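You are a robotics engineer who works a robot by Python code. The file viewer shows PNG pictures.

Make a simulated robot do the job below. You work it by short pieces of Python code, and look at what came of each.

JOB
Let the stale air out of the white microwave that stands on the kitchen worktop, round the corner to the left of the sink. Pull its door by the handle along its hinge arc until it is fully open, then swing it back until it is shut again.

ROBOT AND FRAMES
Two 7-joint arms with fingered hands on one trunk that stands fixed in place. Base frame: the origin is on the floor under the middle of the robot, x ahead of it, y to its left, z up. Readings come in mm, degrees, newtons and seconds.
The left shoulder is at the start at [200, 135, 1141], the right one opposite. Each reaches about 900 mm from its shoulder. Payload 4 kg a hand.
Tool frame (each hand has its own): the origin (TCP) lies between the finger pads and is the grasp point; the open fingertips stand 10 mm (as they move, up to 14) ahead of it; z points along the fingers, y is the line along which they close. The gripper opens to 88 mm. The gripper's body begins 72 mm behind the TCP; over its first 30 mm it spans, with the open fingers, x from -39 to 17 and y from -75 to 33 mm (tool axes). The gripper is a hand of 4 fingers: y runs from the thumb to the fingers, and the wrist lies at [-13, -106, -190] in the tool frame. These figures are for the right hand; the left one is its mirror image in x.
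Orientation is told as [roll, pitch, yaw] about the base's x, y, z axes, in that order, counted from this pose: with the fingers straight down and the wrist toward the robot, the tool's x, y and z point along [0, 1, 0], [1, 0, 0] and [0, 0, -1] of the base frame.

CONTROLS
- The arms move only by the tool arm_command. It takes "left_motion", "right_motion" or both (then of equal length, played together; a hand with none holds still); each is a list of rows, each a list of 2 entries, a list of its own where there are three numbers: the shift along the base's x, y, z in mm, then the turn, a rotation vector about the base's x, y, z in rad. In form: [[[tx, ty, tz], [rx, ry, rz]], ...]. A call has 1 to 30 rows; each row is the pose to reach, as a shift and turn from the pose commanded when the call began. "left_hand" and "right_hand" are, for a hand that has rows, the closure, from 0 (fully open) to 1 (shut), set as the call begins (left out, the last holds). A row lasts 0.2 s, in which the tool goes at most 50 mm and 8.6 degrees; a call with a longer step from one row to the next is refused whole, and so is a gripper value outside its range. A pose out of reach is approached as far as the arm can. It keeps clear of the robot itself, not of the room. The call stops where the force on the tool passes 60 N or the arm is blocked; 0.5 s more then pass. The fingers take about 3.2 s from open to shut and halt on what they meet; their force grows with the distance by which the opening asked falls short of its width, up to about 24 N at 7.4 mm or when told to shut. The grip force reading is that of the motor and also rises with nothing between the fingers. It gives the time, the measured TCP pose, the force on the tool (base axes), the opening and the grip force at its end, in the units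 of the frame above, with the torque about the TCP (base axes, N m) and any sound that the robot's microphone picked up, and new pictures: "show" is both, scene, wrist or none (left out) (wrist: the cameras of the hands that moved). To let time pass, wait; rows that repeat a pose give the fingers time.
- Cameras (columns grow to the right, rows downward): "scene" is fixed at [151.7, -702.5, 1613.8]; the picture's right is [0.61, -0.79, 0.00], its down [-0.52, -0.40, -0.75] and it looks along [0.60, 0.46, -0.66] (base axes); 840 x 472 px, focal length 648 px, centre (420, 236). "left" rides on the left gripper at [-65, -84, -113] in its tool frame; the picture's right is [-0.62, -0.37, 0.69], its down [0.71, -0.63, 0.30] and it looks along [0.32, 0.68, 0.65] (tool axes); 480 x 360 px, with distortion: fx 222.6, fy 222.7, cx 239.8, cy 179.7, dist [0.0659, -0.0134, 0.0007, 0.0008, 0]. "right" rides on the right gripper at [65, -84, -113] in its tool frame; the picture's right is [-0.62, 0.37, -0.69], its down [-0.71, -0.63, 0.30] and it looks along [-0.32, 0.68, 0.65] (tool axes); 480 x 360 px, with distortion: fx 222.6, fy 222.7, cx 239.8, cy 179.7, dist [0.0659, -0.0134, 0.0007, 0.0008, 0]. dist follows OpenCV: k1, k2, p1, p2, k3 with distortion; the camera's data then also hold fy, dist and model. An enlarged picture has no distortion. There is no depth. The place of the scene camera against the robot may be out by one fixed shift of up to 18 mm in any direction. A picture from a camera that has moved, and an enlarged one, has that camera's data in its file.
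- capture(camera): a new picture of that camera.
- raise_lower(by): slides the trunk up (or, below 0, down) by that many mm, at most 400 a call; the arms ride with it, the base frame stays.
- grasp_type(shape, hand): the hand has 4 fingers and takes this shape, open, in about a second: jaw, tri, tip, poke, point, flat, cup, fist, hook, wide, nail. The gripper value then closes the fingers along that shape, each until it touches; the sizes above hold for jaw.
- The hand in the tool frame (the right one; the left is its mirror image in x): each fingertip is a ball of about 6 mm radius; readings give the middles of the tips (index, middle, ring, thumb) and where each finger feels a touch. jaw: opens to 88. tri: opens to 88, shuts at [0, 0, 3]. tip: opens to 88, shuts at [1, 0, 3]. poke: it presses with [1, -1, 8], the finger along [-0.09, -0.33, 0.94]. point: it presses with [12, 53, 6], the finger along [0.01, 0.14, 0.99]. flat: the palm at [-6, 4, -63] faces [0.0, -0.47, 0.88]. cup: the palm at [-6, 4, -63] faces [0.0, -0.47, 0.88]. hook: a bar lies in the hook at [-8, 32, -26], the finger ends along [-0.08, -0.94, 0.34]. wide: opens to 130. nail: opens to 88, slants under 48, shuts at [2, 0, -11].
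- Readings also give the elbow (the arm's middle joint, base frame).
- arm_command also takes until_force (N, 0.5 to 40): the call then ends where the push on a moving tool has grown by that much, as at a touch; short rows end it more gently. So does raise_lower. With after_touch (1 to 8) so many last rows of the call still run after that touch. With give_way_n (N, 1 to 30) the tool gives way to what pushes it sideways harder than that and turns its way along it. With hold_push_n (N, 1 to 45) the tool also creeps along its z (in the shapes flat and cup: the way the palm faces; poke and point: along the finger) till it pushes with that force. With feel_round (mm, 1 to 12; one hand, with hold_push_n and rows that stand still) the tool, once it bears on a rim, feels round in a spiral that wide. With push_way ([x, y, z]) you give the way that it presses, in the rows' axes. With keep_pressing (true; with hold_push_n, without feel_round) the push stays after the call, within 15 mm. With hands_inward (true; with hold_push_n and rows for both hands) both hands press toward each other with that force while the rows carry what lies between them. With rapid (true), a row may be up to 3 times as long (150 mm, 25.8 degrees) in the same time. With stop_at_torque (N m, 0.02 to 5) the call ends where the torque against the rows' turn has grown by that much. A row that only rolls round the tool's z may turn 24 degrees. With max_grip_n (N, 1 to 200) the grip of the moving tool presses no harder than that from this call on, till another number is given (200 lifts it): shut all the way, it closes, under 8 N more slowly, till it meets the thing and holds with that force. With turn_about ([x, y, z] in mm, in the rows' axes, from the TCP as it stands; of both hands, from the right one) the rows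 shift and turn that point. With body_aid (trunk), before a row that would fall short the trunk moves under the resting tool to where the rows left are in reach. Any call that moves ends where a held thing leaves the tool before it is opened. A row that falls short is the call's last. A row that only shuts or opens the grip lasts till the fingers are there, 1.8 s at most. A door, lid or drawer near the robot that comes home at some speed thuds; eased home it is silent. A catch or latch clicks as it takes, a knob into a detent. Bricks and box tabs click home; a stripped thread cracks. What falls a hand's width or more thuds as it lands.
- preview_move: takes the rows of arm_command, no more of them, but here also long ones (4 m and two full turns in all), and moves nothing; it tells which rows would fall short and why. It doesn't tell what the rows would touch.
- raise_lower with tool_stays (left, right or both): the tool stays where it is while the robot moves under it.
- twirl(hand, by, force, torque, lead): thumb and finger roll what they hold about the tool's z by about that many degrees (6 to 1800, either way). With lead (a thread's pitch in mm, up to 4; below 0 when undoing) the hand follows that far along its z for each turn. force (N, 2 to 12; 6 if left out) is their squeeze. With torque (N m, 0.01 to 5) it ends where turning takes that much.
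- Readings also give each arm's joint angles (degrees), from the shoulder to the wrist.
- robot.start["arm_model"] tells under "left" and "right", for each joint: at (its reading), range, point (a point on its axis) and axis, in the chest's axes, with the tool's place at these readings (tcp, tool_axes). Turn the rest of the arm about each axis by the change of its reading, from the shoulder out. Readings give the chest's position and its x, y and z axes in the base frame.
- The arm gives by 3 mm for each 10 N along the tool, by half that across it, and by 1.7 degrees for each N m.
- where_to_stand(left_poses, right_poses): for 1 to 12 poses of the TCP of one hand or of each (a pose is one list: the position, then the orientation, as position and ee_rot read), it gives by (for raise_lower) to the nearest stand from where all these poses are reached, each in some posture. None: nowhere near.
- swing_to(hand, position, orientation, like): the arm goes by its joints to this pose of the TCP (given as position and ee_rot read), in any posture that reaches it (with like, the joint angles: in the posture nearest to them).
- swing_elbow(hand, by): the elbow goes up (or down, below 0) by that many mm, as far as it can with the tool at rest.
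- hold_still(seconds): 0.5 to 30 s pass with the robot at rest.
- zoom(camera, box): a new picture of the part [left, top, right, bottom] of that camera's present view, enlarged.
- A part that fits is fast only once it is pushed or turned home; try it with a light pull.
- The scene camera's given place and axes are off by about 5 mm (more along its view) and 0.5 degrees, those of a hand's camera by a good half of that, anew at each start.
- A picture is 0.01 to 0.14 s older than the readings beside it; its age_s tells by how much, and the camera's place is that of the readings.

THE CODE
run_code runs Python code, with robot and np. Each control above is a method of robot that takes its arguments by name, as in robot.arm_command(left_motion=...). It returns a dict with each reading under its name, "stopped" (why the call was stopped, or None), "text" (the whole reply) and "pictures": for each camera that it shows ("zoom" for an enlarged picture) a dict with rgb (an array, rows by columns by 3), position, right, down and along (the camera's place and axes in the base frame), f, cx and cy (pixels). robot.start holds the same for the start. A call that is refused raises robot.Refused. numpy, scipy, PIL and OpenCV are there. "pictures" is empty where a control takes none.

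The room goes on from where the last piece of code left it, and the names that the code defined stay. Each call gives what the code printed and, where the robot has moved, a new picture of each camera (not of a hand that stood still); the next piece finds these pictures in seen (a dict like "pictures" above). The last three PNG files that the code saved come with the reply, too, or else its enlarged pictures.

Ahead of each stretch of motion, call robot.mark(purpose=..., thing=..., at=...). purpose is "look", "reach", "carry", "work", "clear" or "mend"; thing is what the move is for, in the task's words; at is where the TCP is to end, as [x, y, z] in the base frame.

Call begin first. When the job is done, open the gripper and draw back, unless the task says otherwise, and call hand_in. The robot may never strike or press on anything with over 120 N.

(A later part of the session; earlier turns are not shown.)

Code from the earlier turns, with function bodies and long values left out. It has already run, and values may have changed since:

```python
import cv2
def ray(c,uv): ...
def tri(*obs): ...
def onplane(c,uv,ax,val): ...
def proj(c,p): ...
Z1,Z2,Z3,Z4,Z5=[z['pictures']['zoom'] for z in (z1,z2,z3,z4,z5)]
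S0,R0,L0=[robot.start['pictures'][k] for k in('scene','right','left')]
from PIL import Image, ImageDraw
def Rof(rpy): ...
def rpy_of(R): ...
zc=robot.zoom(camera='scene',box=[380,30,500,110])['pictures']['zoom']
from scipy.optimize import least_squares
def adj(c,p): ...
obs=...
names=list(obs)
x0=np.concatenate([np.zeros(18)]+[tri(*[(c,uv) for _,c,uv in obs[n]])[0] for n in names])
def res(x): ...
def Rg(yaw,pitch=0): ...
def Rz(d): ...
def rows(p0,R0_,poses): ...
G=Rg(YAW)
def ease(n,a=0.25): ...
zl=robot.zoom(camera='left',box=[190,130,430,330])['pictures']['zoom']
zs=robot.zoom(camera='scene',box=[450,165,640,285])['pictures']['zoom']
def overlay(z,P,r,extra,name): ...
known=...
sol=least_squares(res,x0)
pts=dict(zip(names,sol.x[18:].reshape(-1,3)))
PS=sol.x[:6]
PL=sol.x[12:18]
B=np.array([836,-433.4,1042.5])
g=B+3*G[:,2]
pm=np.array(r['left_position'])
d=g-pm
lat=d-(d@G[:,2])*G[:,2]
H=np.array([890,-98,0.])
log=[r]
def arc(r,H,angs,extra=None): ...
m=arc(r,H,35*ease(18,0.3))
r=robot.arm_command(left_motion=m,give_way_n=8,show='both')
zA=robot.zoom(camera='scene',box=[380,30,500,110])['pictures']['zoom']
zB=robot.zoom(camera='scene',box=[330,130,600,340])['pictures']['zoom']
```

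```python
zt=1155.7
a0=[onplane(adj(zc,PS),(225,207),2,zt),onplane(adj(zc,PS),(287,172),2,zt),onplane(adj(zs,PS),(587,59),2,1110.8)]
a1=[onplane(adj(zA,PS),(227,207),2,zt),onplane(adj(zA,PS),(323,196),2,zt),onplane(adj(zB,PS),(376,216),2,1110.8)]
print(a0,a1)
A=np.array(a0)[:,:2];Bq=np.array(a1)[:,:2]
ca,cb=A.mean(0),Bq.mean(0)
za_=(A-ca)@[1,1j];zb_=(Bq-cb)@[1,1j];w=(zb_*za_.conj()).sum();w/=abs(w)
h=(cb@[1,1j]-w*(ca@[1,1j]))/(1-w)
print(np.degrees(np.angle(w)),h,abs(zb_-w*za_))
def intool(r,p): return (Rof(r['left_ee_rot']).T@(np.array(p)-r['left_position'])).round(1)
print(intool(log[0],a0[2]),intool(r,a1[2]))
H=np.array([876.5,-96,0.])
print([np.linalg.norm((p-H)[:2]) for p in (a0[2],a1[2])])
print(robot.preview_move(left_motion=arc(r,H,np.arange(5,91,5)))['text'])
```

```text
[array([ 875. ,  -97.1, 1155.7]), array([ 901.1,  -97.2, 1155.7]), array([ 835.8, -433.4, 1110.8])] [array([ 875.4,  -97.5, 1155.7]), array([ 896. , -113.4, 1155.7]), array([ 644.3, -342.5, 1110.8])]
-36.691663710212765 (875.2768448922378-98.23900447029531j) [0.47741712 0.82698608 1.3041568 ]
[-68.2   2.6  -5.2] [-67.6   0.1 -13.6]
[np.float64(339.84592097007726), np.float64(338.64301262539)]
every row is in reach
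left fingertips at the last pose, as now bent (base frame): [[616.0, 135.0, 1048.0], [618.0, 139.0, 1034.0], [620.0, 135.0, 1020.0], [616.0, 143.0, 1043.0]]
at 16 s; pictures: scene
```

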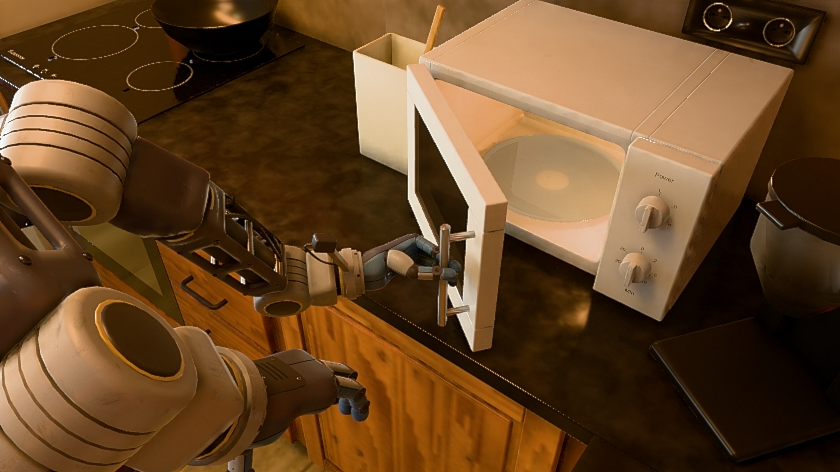

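```python
H=np.array([875.5,-97.5,0.])
B0=np.array([835.8,-433.4,0])
def ang(p):
    a=(np.array(p)-H)[:2]@[1,1j];b=(B0-H)[:2]@[1,1j];return round(float(-np.degrees(np.angle(a/b))),1),round(float(abs(a)),1)
def barof(r,z=-13.6): return np.array(r['left_position'])+Rof(r['left_ee_rot'])@np.array([0,0,z])
m=arc(r,H,47*ease(18,0.3))
tgt=np.array(r['left_position'])+m[-1][0]
robot.mark(purpose='work',thing='microwave door',at=list(map(float,tgt)))
r=robot.arm_command(left_motion=m,give_way_n=12,show='both');print(r['text']);log.append(r)
print('planned',tgt,ang(barof(r)))
zB=robot.zoom(camera='scene',box=[160,30,460,300])['pictures']['zoom']
```

```text
time: 19.6
left_position: [529.5, -103.2, 1042.6]
left_ee_rot: [-90.0, 0.4, -35.6]
left_force: [-5.4, -1.2, 0.5]
left_torque: [0.03, 0.1, 0.04]
left_grip_width: 0.1
left_gripper_force: 23.8
left_shape: jaw
left_fingertips: [[-4.5, 2.1, 2.9], [9.6, -2.1, 0.1], [22.6, 3.2, -2.5], [0.2, -6.1, 1.5]]
left_touch: [[-6.3, 4.1, -11.0], -, [22.5, 2.1, -7.3], [-0.1, -6.2, -8.3]]
left_joint angles: [-33.2, 56.5, -33.8, 127.3, -73.5, -116.1, 99.0]
left_elbow: [477.4, -19.3, 1315.5]
right_position: [302.5, -446.9, 1178.4]
right_ee_rot: [0.1, 0.1, -0.1]
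right_force: [0.2, -0.3, 0.4]
right_torque: [0.01, -0.01, 0.03]
right_grip_width: 87.9
right_gripper_force: 0.0
right_shape: jaw
right_fingertips: [[5.1, 49.1, 2.1], [-8.2, 49.5, 2.9], [-23.7, 50.2, -0.2], [-0.2, -50.5, 0.7]]
right_joint angles: [84.4, -0.8, -6.1, 121.8, 41.0, 65.9, -110.1]
right_elbow: [198.5, -166.6, 1500.3]
left joints allow a turn about the tool's z of: [320.0, -70.0]
trunk travel left (down, up): [-596.0, 174.0]
chest position: [203.1, -0.4, 1140.3]
chest axes: [[1.0, 0.0, -0.001], [0.0, 1.0, 0.0004], [0.001, -0.0004, 1.0]]
planned [ 530.27731475 -106.03390799 1043.2       ] (84.2, 338.1)
at 20 s; pictures: scene, left, 032_zoom.png
```

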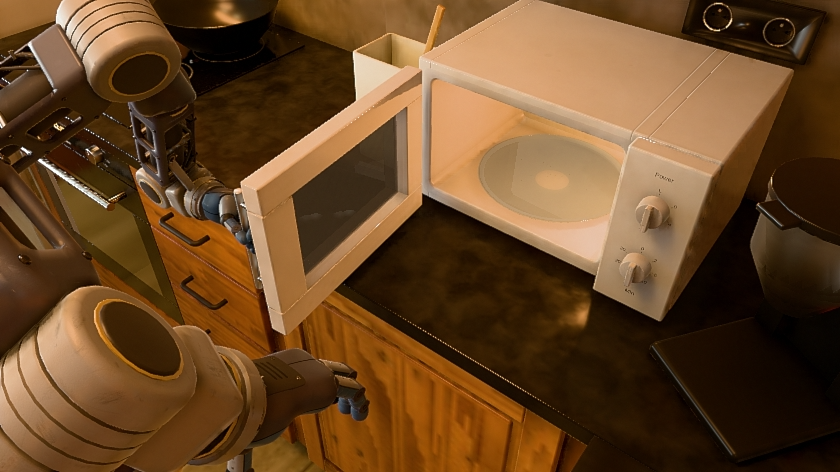

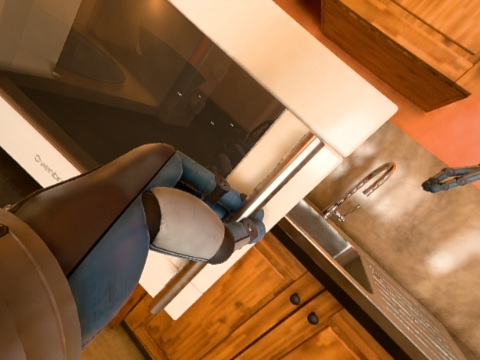

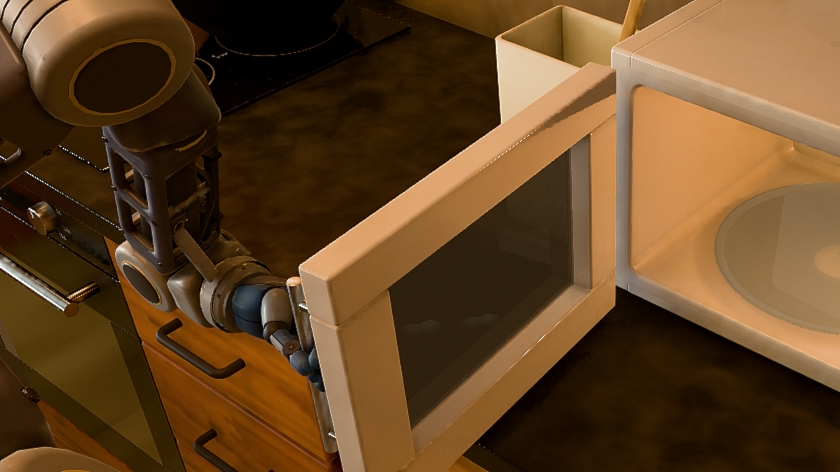

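```python
def arc2(r,angs,turns,zb=-14):
    p=np.array(r['left_position']);b=barof(r,zb)
    return [[list(map(float,H+Rz(-t)@(b-H)+Rz(-u)@(p-b)-p)),[0,0,float(-np.radians(u))]] for t,u in zip(angs,turns)]
a=np.linspace(1.3,39,30)
m=arc2(r,a,a*0.45)
pv=robot.preview_move(left_motion=m);print(pv['text'])
if 'fall short' not in pv['text']:
    robot.mark(purpose='work',thing='microwave door',at=list(map(float,np.array(r['left_position'])+m[15][0])))
    r=robot.arm_command(left_motion=m,until_force=8,show='both');print(r['text']);log.append(r)
    print(ang(barof(r)))
    zB=robot.zoom(camera='scene',box=[160,30,460,300])['pictures']['zoom']
```

```text
every row is in reach
left fingertips at the last pose, as now bent (base frame): [[606.0, 108.0, 1048.0], [606.0, 113.0, 1033.0], [611.0, 110.0, 1020.0], [603.0, 116.0, 1043.0]]
time: 24.3
left_position: [539.8, -11.6, 1044.4]
left_ee_rot: [-90.3, 0.6, -43.4]
left_force: [-7.0, 0.1, 0.2]
left_torque: [0.02, 0.06, 0.06]
left_grip_width: 0.1
left_gripper_force: 24.9
left_shape: jaw
left_fingertips: [[-5.3, 0.7, 2.6], [9.6, -2.1, 0.1], [24.1, 1.3, -1.5], [0.3, -4.0, 0.1]]
left_touch: [[-6.4, 4.8, -11.3], -, -, [0.5, -4.3, -7.2]]
left_joint angles: [-5.0, 52.7, -17.1, 118.5, -99.7, -105.0, 97.9]
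left_elbow: [507.7, 119.8, 1330.5]
right_position: [302.6, -446.5, 1178.4]
right_ee_rot: [0.1, 0.1, -0.1]
right_force: [1.0, 0.2, -0.3]
right_torque: [0.0, -0.03, 0.03]
right_grip_width: 87.9
right_gripper_force: 0.1
right_shape: jaw
right_fingertips: [[5.1, 49.1, 2.1], [-8.2, 49.5, 2.9], [-23.7, 50.2, -0.2], [-0.2, -50.5, 0.7]]
right_joint angles: [84.4, -0.9, -6.1, 121.8, 41.0, 66.0, -110.1]
right_elbow: [197.8, -166.6, 1502.3]
left joints allow a turn about the tool's z of: [130.0, -80.0]
trunk travel left (down, up): [-596.0, 174.0]
chest position: [203.1, -0.2, 1140.0]
chest axes: [[1.0, 0.0001, -0.001], [-0.0001, 1.0, 0.0002], [0.001, -0.0002, 1.0]]
stopped in row 14 (left hand): the force on the tool changed by as much as was asked; the commanded pose now lies on the row's line, as far along as the tool got
(99.6, 340.1)
at 24 s; pictures: scene, left, 036_zoom.png
```

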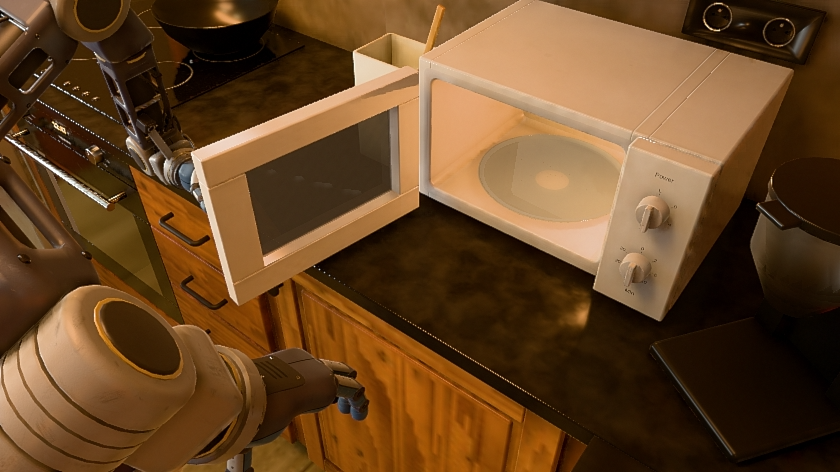

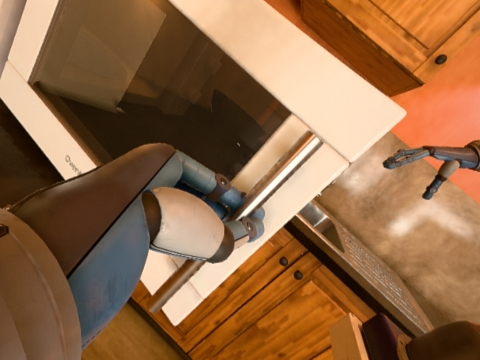

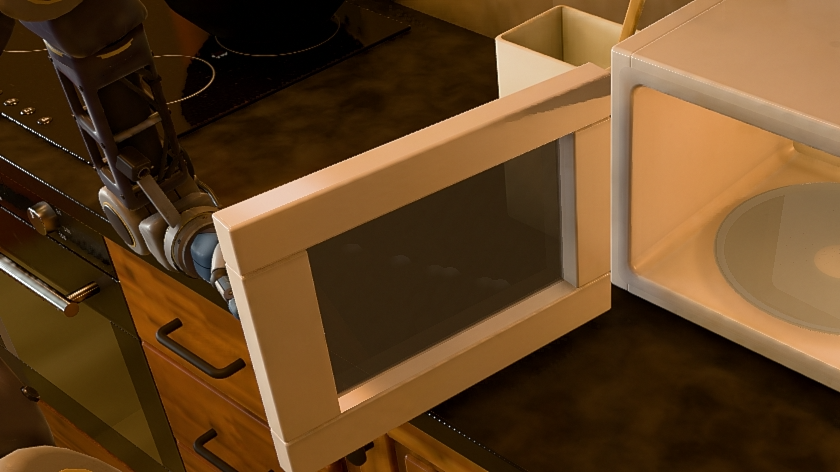

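```python
zC=robot.zoom(camera='scene',box=[170,120,290,200])['pictures']['zoom']
zD=robot.zoom(camera='scene',box=[380,30,500,110])['pictures']['zoom']
pa=onplane(adj(zB,PS),(212,214),2,zt);pb=onplane(adj(zB,PS),(591,62),2,zt)
print(pa,pb,-np.degrees(np.angle(((pa-pb)[:2]@[1,1j])/(-1j))))
```

```text
[ 518.1  -34.8 1155.7] [ 874.9  -99.  1155.7] 100.20024065180378
at 24 s; pictures: 038_zoom.png, 039_zoom.png
```

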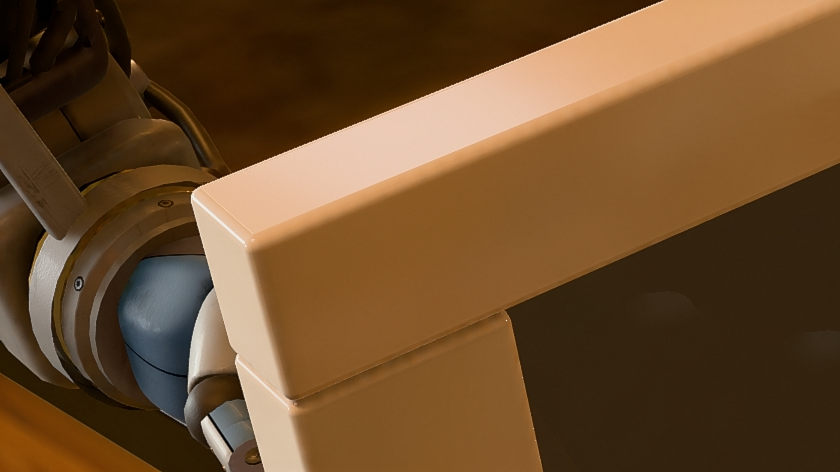

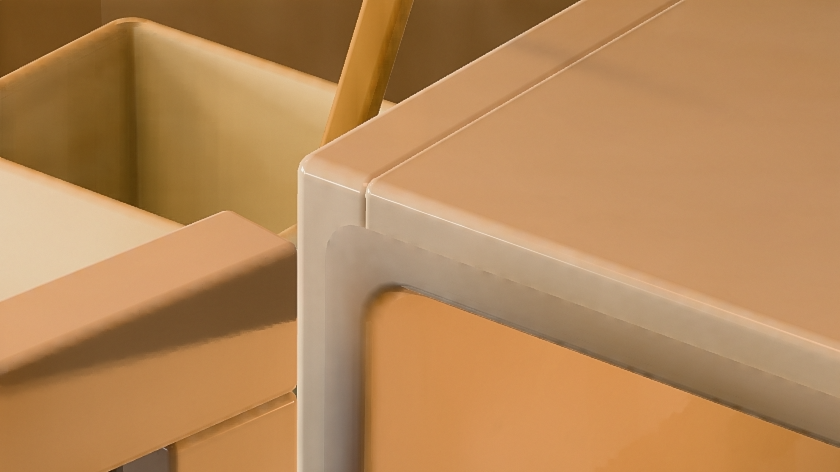

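```python
a=np.array([0.3,0.6,0.9])
m=arc2(r,a,a)
robot.mark(purpose='work',thing='microwave door',at=list(map(float,np.array(r['left_position'])+m[-1][0])))
r=robot.arm_command(left_motion=m);print(r['text']);log.append(r)
print(ang(barof(r)))
zC2=robot.zoom(camera='scene',box=[170,120,290,200])['pictures']['zoom']
```

```text
time: 25.2
left_position: [540.5, -10.1, 1044.4]
left_ee_rot: [-90.1, 0.5, -44.5]
left_force: [-10.7, -10.4, -0.1]
left_torque: [0.04, 0.06, 0.0]
left_grip_width: 0.1
left_gripper_force: 24.2
left_shape: jaw
left_fingertips: [[-4.3, 1.3, 3.0], [9.6, -2.1, 0.1], [22.6, 3.7, -2.3], [0.3, -4.0, 0.1]]
left_touch: [[-6.4, 4.5, -10.8], -, [23.0, 2.8, -7.2], [0.3, -5.1, -7.2]]
left_joint angles: [-0.5, 52.0, -11.8, 117.7, -102.5, -101.3, 98.9]
left_elbow: [503.6, 138.3, 1334.4]
right_position: [302.4, -447.2, 1178.4]
right_ee_rot: [0.1, 0.1, -0.1]
right_force: [-0.8, 0.7, -0.9]
right_torque: [0.02, -0.03, 0.0]
right_grip_width: 87.9
right_gripper_force: 0.1
right_shape: jaw
right_fingertips: [[5.1, 49.1, 2.1], [-8.2, 49.5, 2.9], [-23.7, 50.2, -0.2], [-0.2, -50.5, 0.7]]
right_joint angles: [84.4, -0.8, -6.1, 121.9, 41.1, 65.9, -110.2]
right_elbow: [198.7, -168.9, 1503.7]
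left joints allow a turn about the tool's z of: [130.0, -80.0]
trunk travel left (down, up): [-596.0, 174.0]
chest position: [203.1, -0.7, 1140.8]
chest axes: [[1.0, -0.0002, -0.001], [0.0002, 1.0, 0.0005], [0.001, -0.0005, 1.0]]
(99.9, 339.6)
at 25 s; pictures: scene, 041_zoom.png
```

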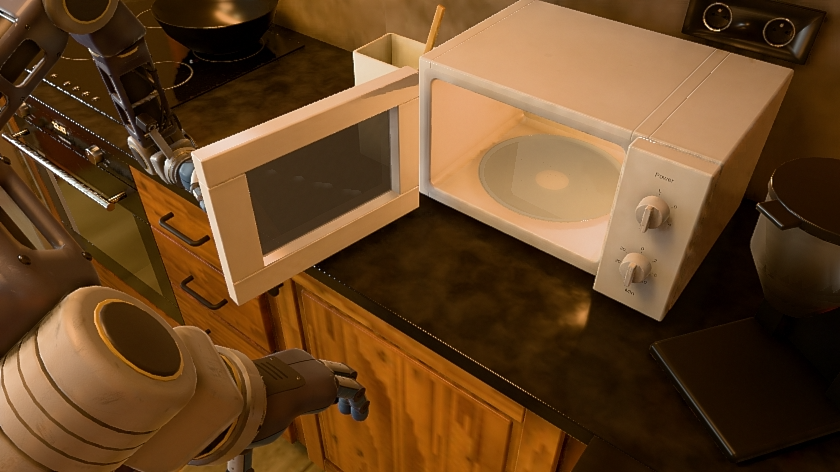

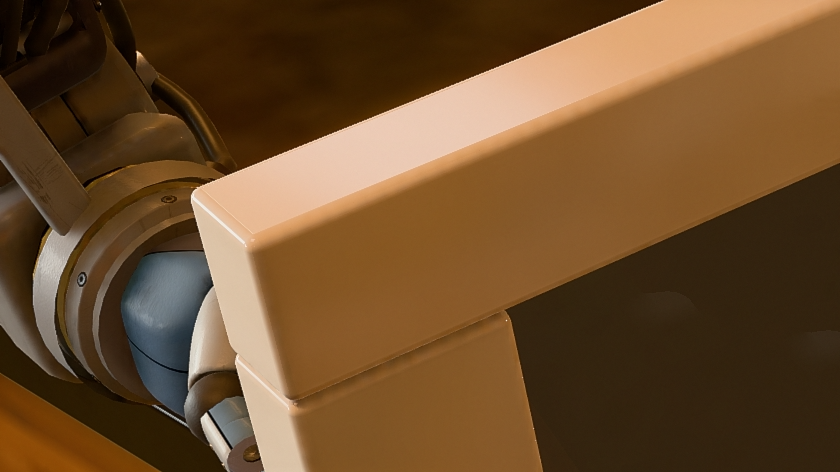

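```python
pc=np.array(log[-2]['left_position'])+m[-1][0]+np.array([0.8,0,0]);yc=r['left_ee_rot'][2]-90
def tcp_at(th,yaw,zb=14):
    p=H+Rz(-th)@(B0-H)+zb*Rg(yaw)[:,2];p[2]=pc[2];return p
th0=ang(pc-14*Rg(yc)[:,2])[0]
yaw_at=lambda th:-50+(yc+50)*th/th0
print(pc,th0,tcp_at(th0,yc))
def rows_th(ths,pc,yc): return [[list(map(float,tcp_at(t,yaw_at(t))-pc)),[0,0,float(np.radians(yaw_at(t)-yc))]] for t in ths]
ths=th0+(4-th0)*ease(30,0.25)
m=rows_th(ths,pc,yc)
pv=robot.preview_move(left_motion=m[1:]+rows_th([-0.7],pc,yc));print(pv['text'])
if 'fall short' not in pv['text']:
    robot.mark(purpose='work',thing='microwave door',at=list(map(float,tcp_at(0,-50))))
    r=robot.arm_command(left_motion=m,show='both');print(r['text']);log.append(r)
    print(ang(barof(r)),tcp_at(4,yaw_at(4)))
    zs3=robot.zoom(camera='scene',box=[470,125,700,295])['pictures']['zoom']
```

```text
[ 541.99067303   -6.33765085 1044.4       ] 100.6 [ 542.82215514   -6.67371426 1044.4       ]
every row is in reach
left fingertips at the last pose, as now bent (base frame): [[856.0, -445.0, 1048.0], [851.0, -445.0, 1033.0], [854.0, -441.0, 1020.0], [850.0, -447.0, 1043.0]]
time: 31.5
left_position: [823.5, -442.8, 1042.4]
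left_ee_rot: [-89.8, 0.3, 36.8]
left_force: [-1.0, -3.2, 0.5]
left_torque: [-0.06, 0.03, 0.05]
left_grip_width: 0.1
left_gripper_force: 24.3
left_shape: jaw
left_fingertips: [[-4.3, 1.3, 3.0], [8.9, -3.0, -0.1], [23.2, 2.3, -2.4], [0.3, -4.0, 0.1]]
left_touch: [[-5.9, 4.2, -13.5], -, -, [-0.8, -4.8, -7.8]]
left_joint angles: [-41.4, 79.2, 20.7, 46.0, 36.0, -51.2, 42.8]
left_elbow: [459.0, -115.3, 1173.8]
right_position: [303.5, -448.8, 1178.8]
right_ee_rot: [0.2, 0.1, -0.1]
right_force: [-0.3, 0.1, 0.3]
right_torque: [0.02, -0.03, -0.02]
right_grip_width: 87.9
right_gripper_force: 0.0
right_shape: jaw
right_fingertips: [[5.1, 49.1, 2.1], [-8.2, 49.5, 2.9], [-23.7, 50.2, -0.2], [-0.2, -50.5, 0.7]]
right_joint angles: [84.5, -0.9, -6.1, 121.8, 41.0, 66.1, -110.1]
right_elbow: [200.5, -169.4, 1502.1]
left joints allow a turn about the tool's z of: [60.0, -140.0]
trunk travel left (down, up): [-596.0, 174.0]
chest position: [203.5, -0.9, 1139.8]
chest axes: [[1.0, 0.0, -0.0013], [0.0, 1.0, 0.0008], [0.0013, -0.0008, 1.0]]
(3.5, 339.8) [ 820.82053168 -441.04602379 1044.4       ]
at 32 s; pictures: scene, left, 045_zoom.png
```

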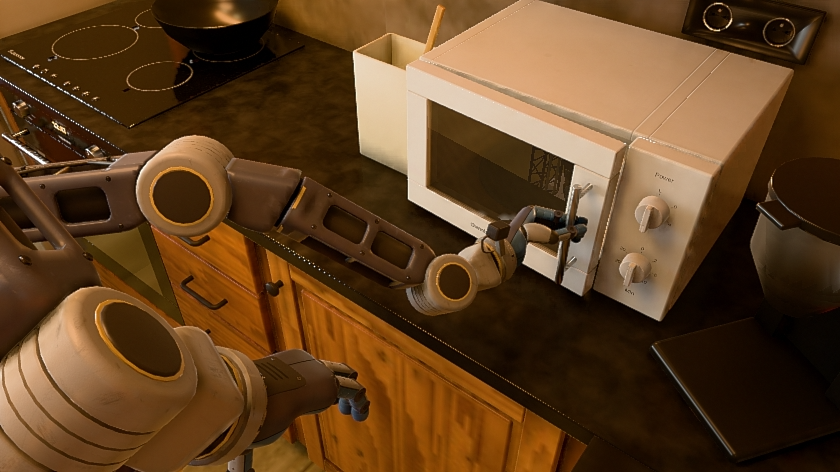

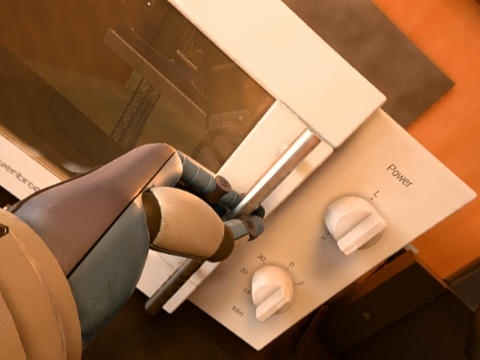

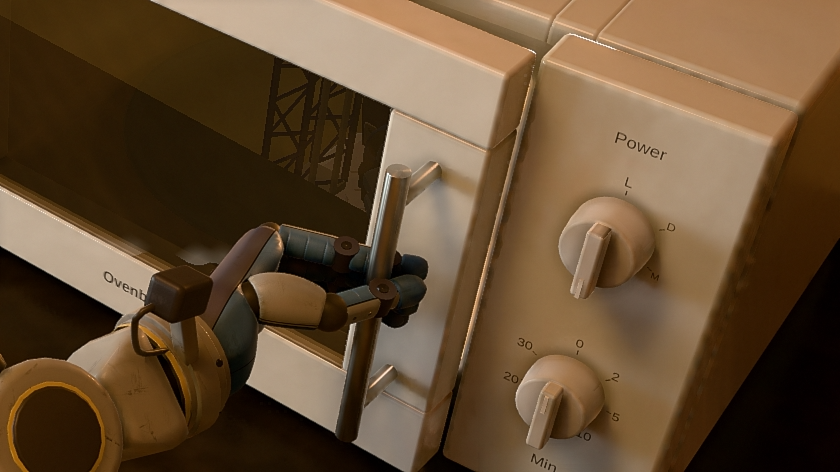

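```python
bn=onplane(adj(zs3,PS),(399,170),2,1110.8);print(bn,ang(bn),intool(r,bn))
a=-np.linspace(0,ang(bn)[0]+0.7,10)[1:]
m=arc2(r,a,a)
robot.mark(purpose='work',thing='microwave door',at=list(map(float,np.array(r['left_position'])+m[-1][0])))
r=robot.arm_command(left_motion=m,until_force=15,show='both');print(r['text']);log.append(r)
print(ang(barof(r)))
z6=robot.zoom(camera='scene',box=[500,130,720,330])['pictures']['zoom']
Image.fromarray(z6['rgb']).save('a.png')
g0=cv2.cvtColor(Z1['rgb'],cv2.COLOR_RGB2GRAY);g1=cv2.cvtColor(z6['rgb'],cv2.COLOR_RGB2GRAY)
Image.fromarray(np.dstack([g0,g1,g1])).save('b.png')
```

```text
[ 815.2 -429.5 1110.8] (3.6, 337.4) [-68.4   1.  -15.9]
time: 33.8
left_position: [847.3, -446.0, 1042.4]
left_ee_rot: [-90.0, 0.4, 41.1]
left_force: [-8.4, -1.5, 0.8]
left_torque: [0.01, 0.03, 0.07]
left_grip_width: 0.1
left_gripper_force: 24.0
left_shape: jaw
left_fingertips: [[-4.3, 1.3, 3.0], [8.9, -3.0, -0.1], [23.2, 2.3, -2.4], [-0.4, -2.9, -0.4]]
left_touch: [[-5.6, 3.6, -14.0], -, -, [-2.1, -4.5, -4.3]]
left_joint angles: [-44.5, 89.0, 23.1, 23.5, 44.2, -46.0, 29.4]
left_elbow: [444.6, -127.9, 1110.9]
right_position: [303.5, -448.6, 1178.8]
right_ee_rot: [0.2, 0.1, -0.1]
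right_force: [-0.6, 0.0, 0.0]
right_torque: [0.0, -0.01, 0.04]
right_grip_width: 87.9
right_gripper_force: 0.2
right_shape: jaw
right_fingertips: [[5.1, 49.1, 2.1], [-8.2, 49.5, 2.9], [-23.7, 50.2, -0.2], [-0.2, -50.5, 0.7]]
right_joint angles: [84.4, -0.9, -6.1, 121.8, 41.0, 66.0, -110.1]
right_elbow: [200.5, -169.4, 1502.1]
left joints allow a turn about the tool's z of: [10.0, -100.0]
trunk travel left (down, up): [-596.0, 174.0]
chest position: [203.0, -0.8, 1140.0]
chest axes: [[1.0, 0.0, -0.001], [0.0, 1.0, 0.0007], [0.001, -0.0007, 1.0]]
heard: click
(-0.5, 340.3)
at 34 s; pictures: scene, left, a.png, b.png
```

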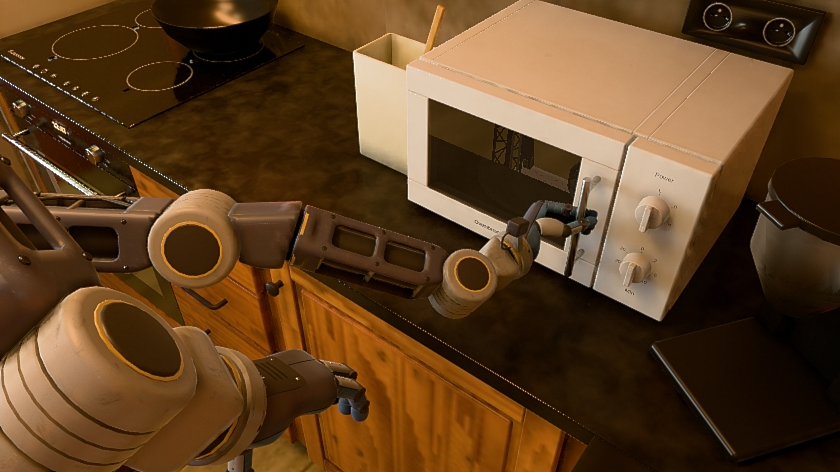

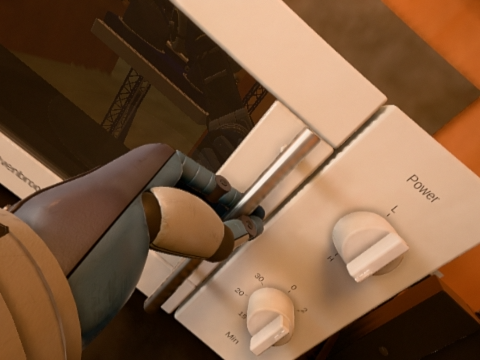

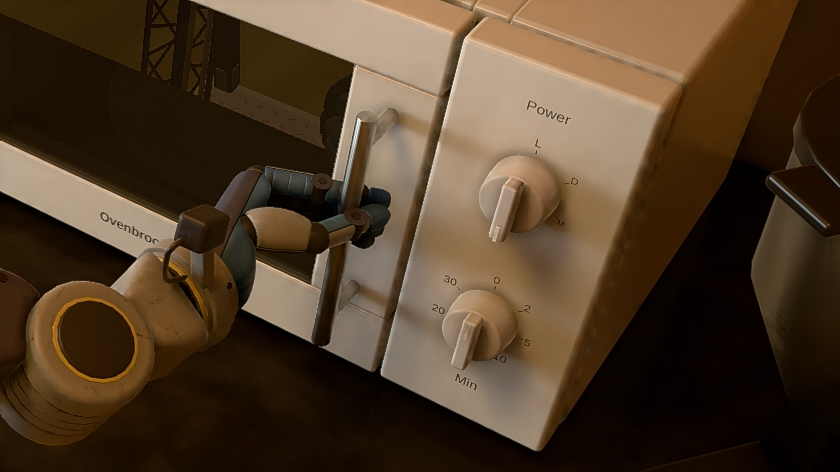

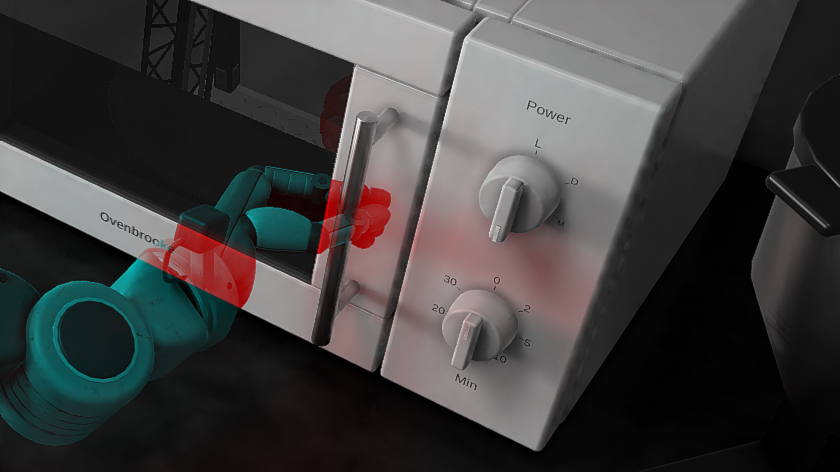

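```python
Rn=Rof(r['left_ee_rot']);zt_=Rn[:,2].copy();zt_[2]=0
pn=np.array(r['left_position'])
end=pn-50*zt_+np.array([-130,90,50])
robot.mark(purpose='clear',thing='microwave door handle',at=list(map(float,end)))
off=np.array([-2.,0,0])
m=[[list(map(float,off*k-d*zt_)),[0,0,0]] for k,d in((.3,0),(.7,0),(1,1),(1,2),(1,5),(1,12),(1,24),(1,38),(1,50))]
r=robot.arm_command(left_motion=m,left_hand=0.69);print(r['stopped'],r['left_position'],r['left_force'],r['left_grip_width'],r.get('heard'))
if not r['stopped'] and np.linalg.norm(r['left_force'])<3 and 'left_touch' not in r:
    m=[[list(map(float,np.array([-130,90,50])*e)),[0,0,0]] for e in ease(8,0.3)]
    r=robot.arm_command(left_motion=m,left_hand=0.0,show='both')
print(r['text'])
z6=robot.zoom(camera='scene',box=[500,130,720,330])['pictures']['zoom']
g1=cv2.cvtColor(z6['rgb'],cv2.COLOR_RGB2GRAY)
Image.fromarray(np.dstack([g0,g1,g1])).save('a.png')
sc=robot.capture(camera='scene')['pictures']['scene']
h0=cv2.cvtColor(S0['rgb'],cv2.COLOR_RGB2GRAY);h1=cv2.cvtColor(sc['rgb'],cv2.COLOR_RGB2GRAY)
Image.fromarray(np.dstack([h0,h1,h1])).save('b.png')
```

```text
None [814.4, -407.2, 1043.3] [0.1, -0.2, -0.9] 26.0 None
time: 39.8
left_position: [684.5, -316.8, 1092.6]
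left_ee_rot: [-90.0, 0.2, 41.0]
left_force: [0.2, -0.2, 0.1]
left_torque: [0.02, 0.01, 0.02]
left_grip_width: 87.1
left_gripper_force: 0.1
left_shape: jaw
left_fingertips: [[-4.7, 45.4, 4.0], [9.2, 50.1, 4.3], [23.7, 50.5, -0.1], [-0.4, -49.8, 1.1]]
left_joint angles: [-36.1, 51.2, 23.3, 105.3, 37.7, -80.6, 60.3]
left_elbow: [434.8, -55.3, 1339.4]
right_position: [303.8, -448.5, 1178.8]
right_ee_rot: [0.2, 0.1, -0.1]
right_force: [-0.1, -0.1, 0.1]
right_torque: [-0.02, 0.02, 0.0]
right_grip_width: 87.9
right_gripper_force: 0.0
right_shape: jaw
right_fingertips: [[5.1, 49.1, 2.1], [-8.2, 49.5, 2.9], [-23.7, 50.2, -0.2], [-0.2, -50.5, 0.7]]
right_joint angles: [84.4, -0.9, -6.1, 121.8, 41.0, 66.0, -110.1]
right_elbow: [200.5, -169.4, 1502.1]
left joints allow a turn about the tool's z of: [170.0, -360.0]
trunk travel left (down, up): [-596.0, 174.0]
chest position: [203.3, -0.6, 1139.9]
chest axes: [[1.0, 0.0, -0.0012], [0.0, 1.0, 0.0005], [0.0012, -0.0005, 1.0]]
at 40 s; pictures: scene, left, a.png, b.png
```

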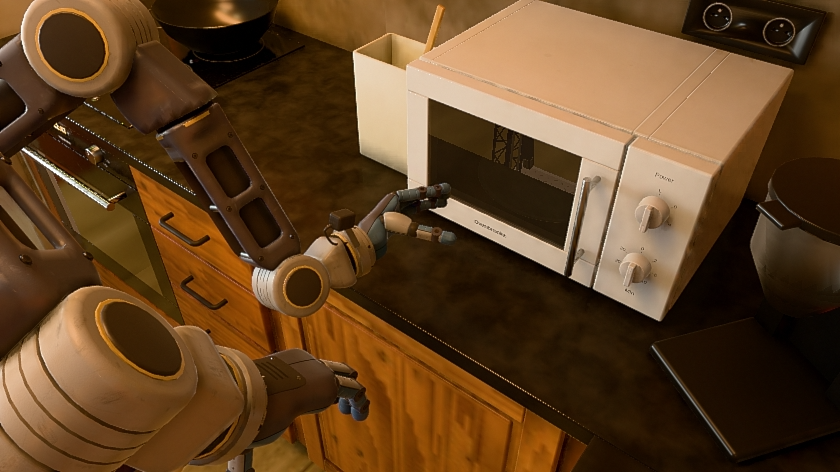

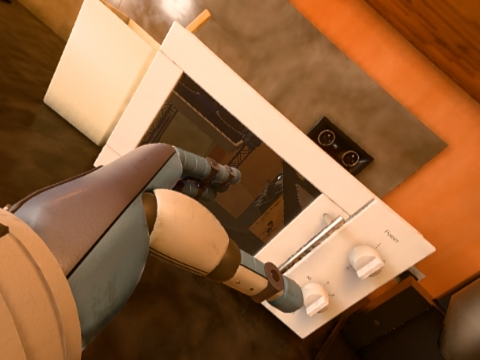

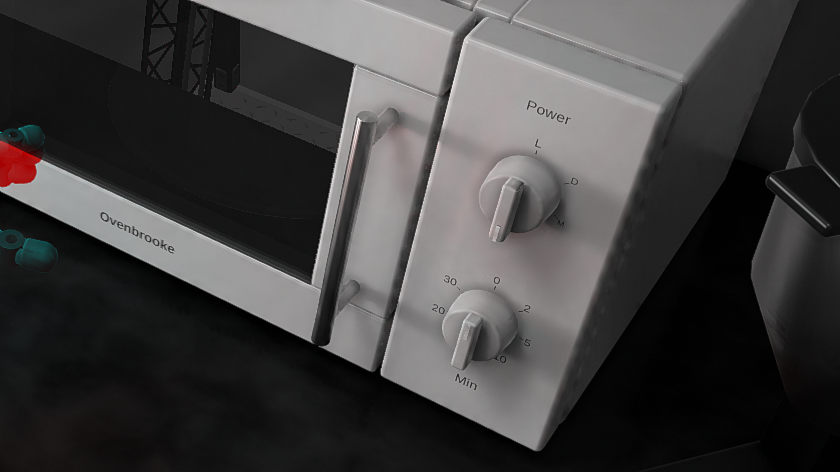

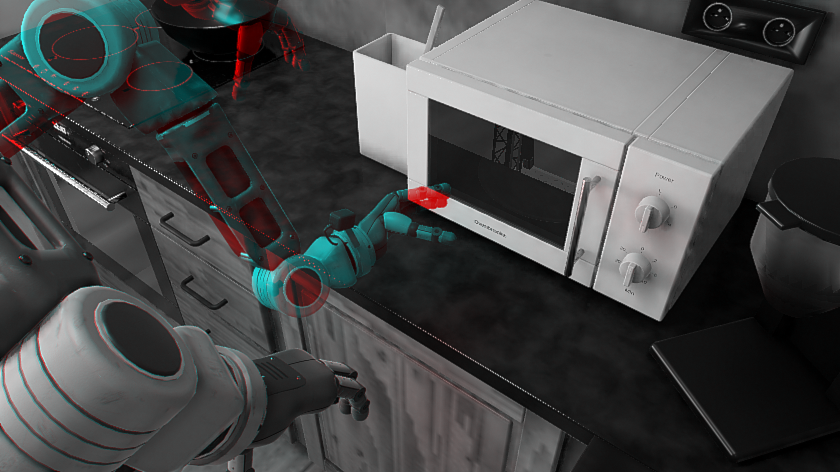

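Request:
hand_in()

```text
Handed in.
```

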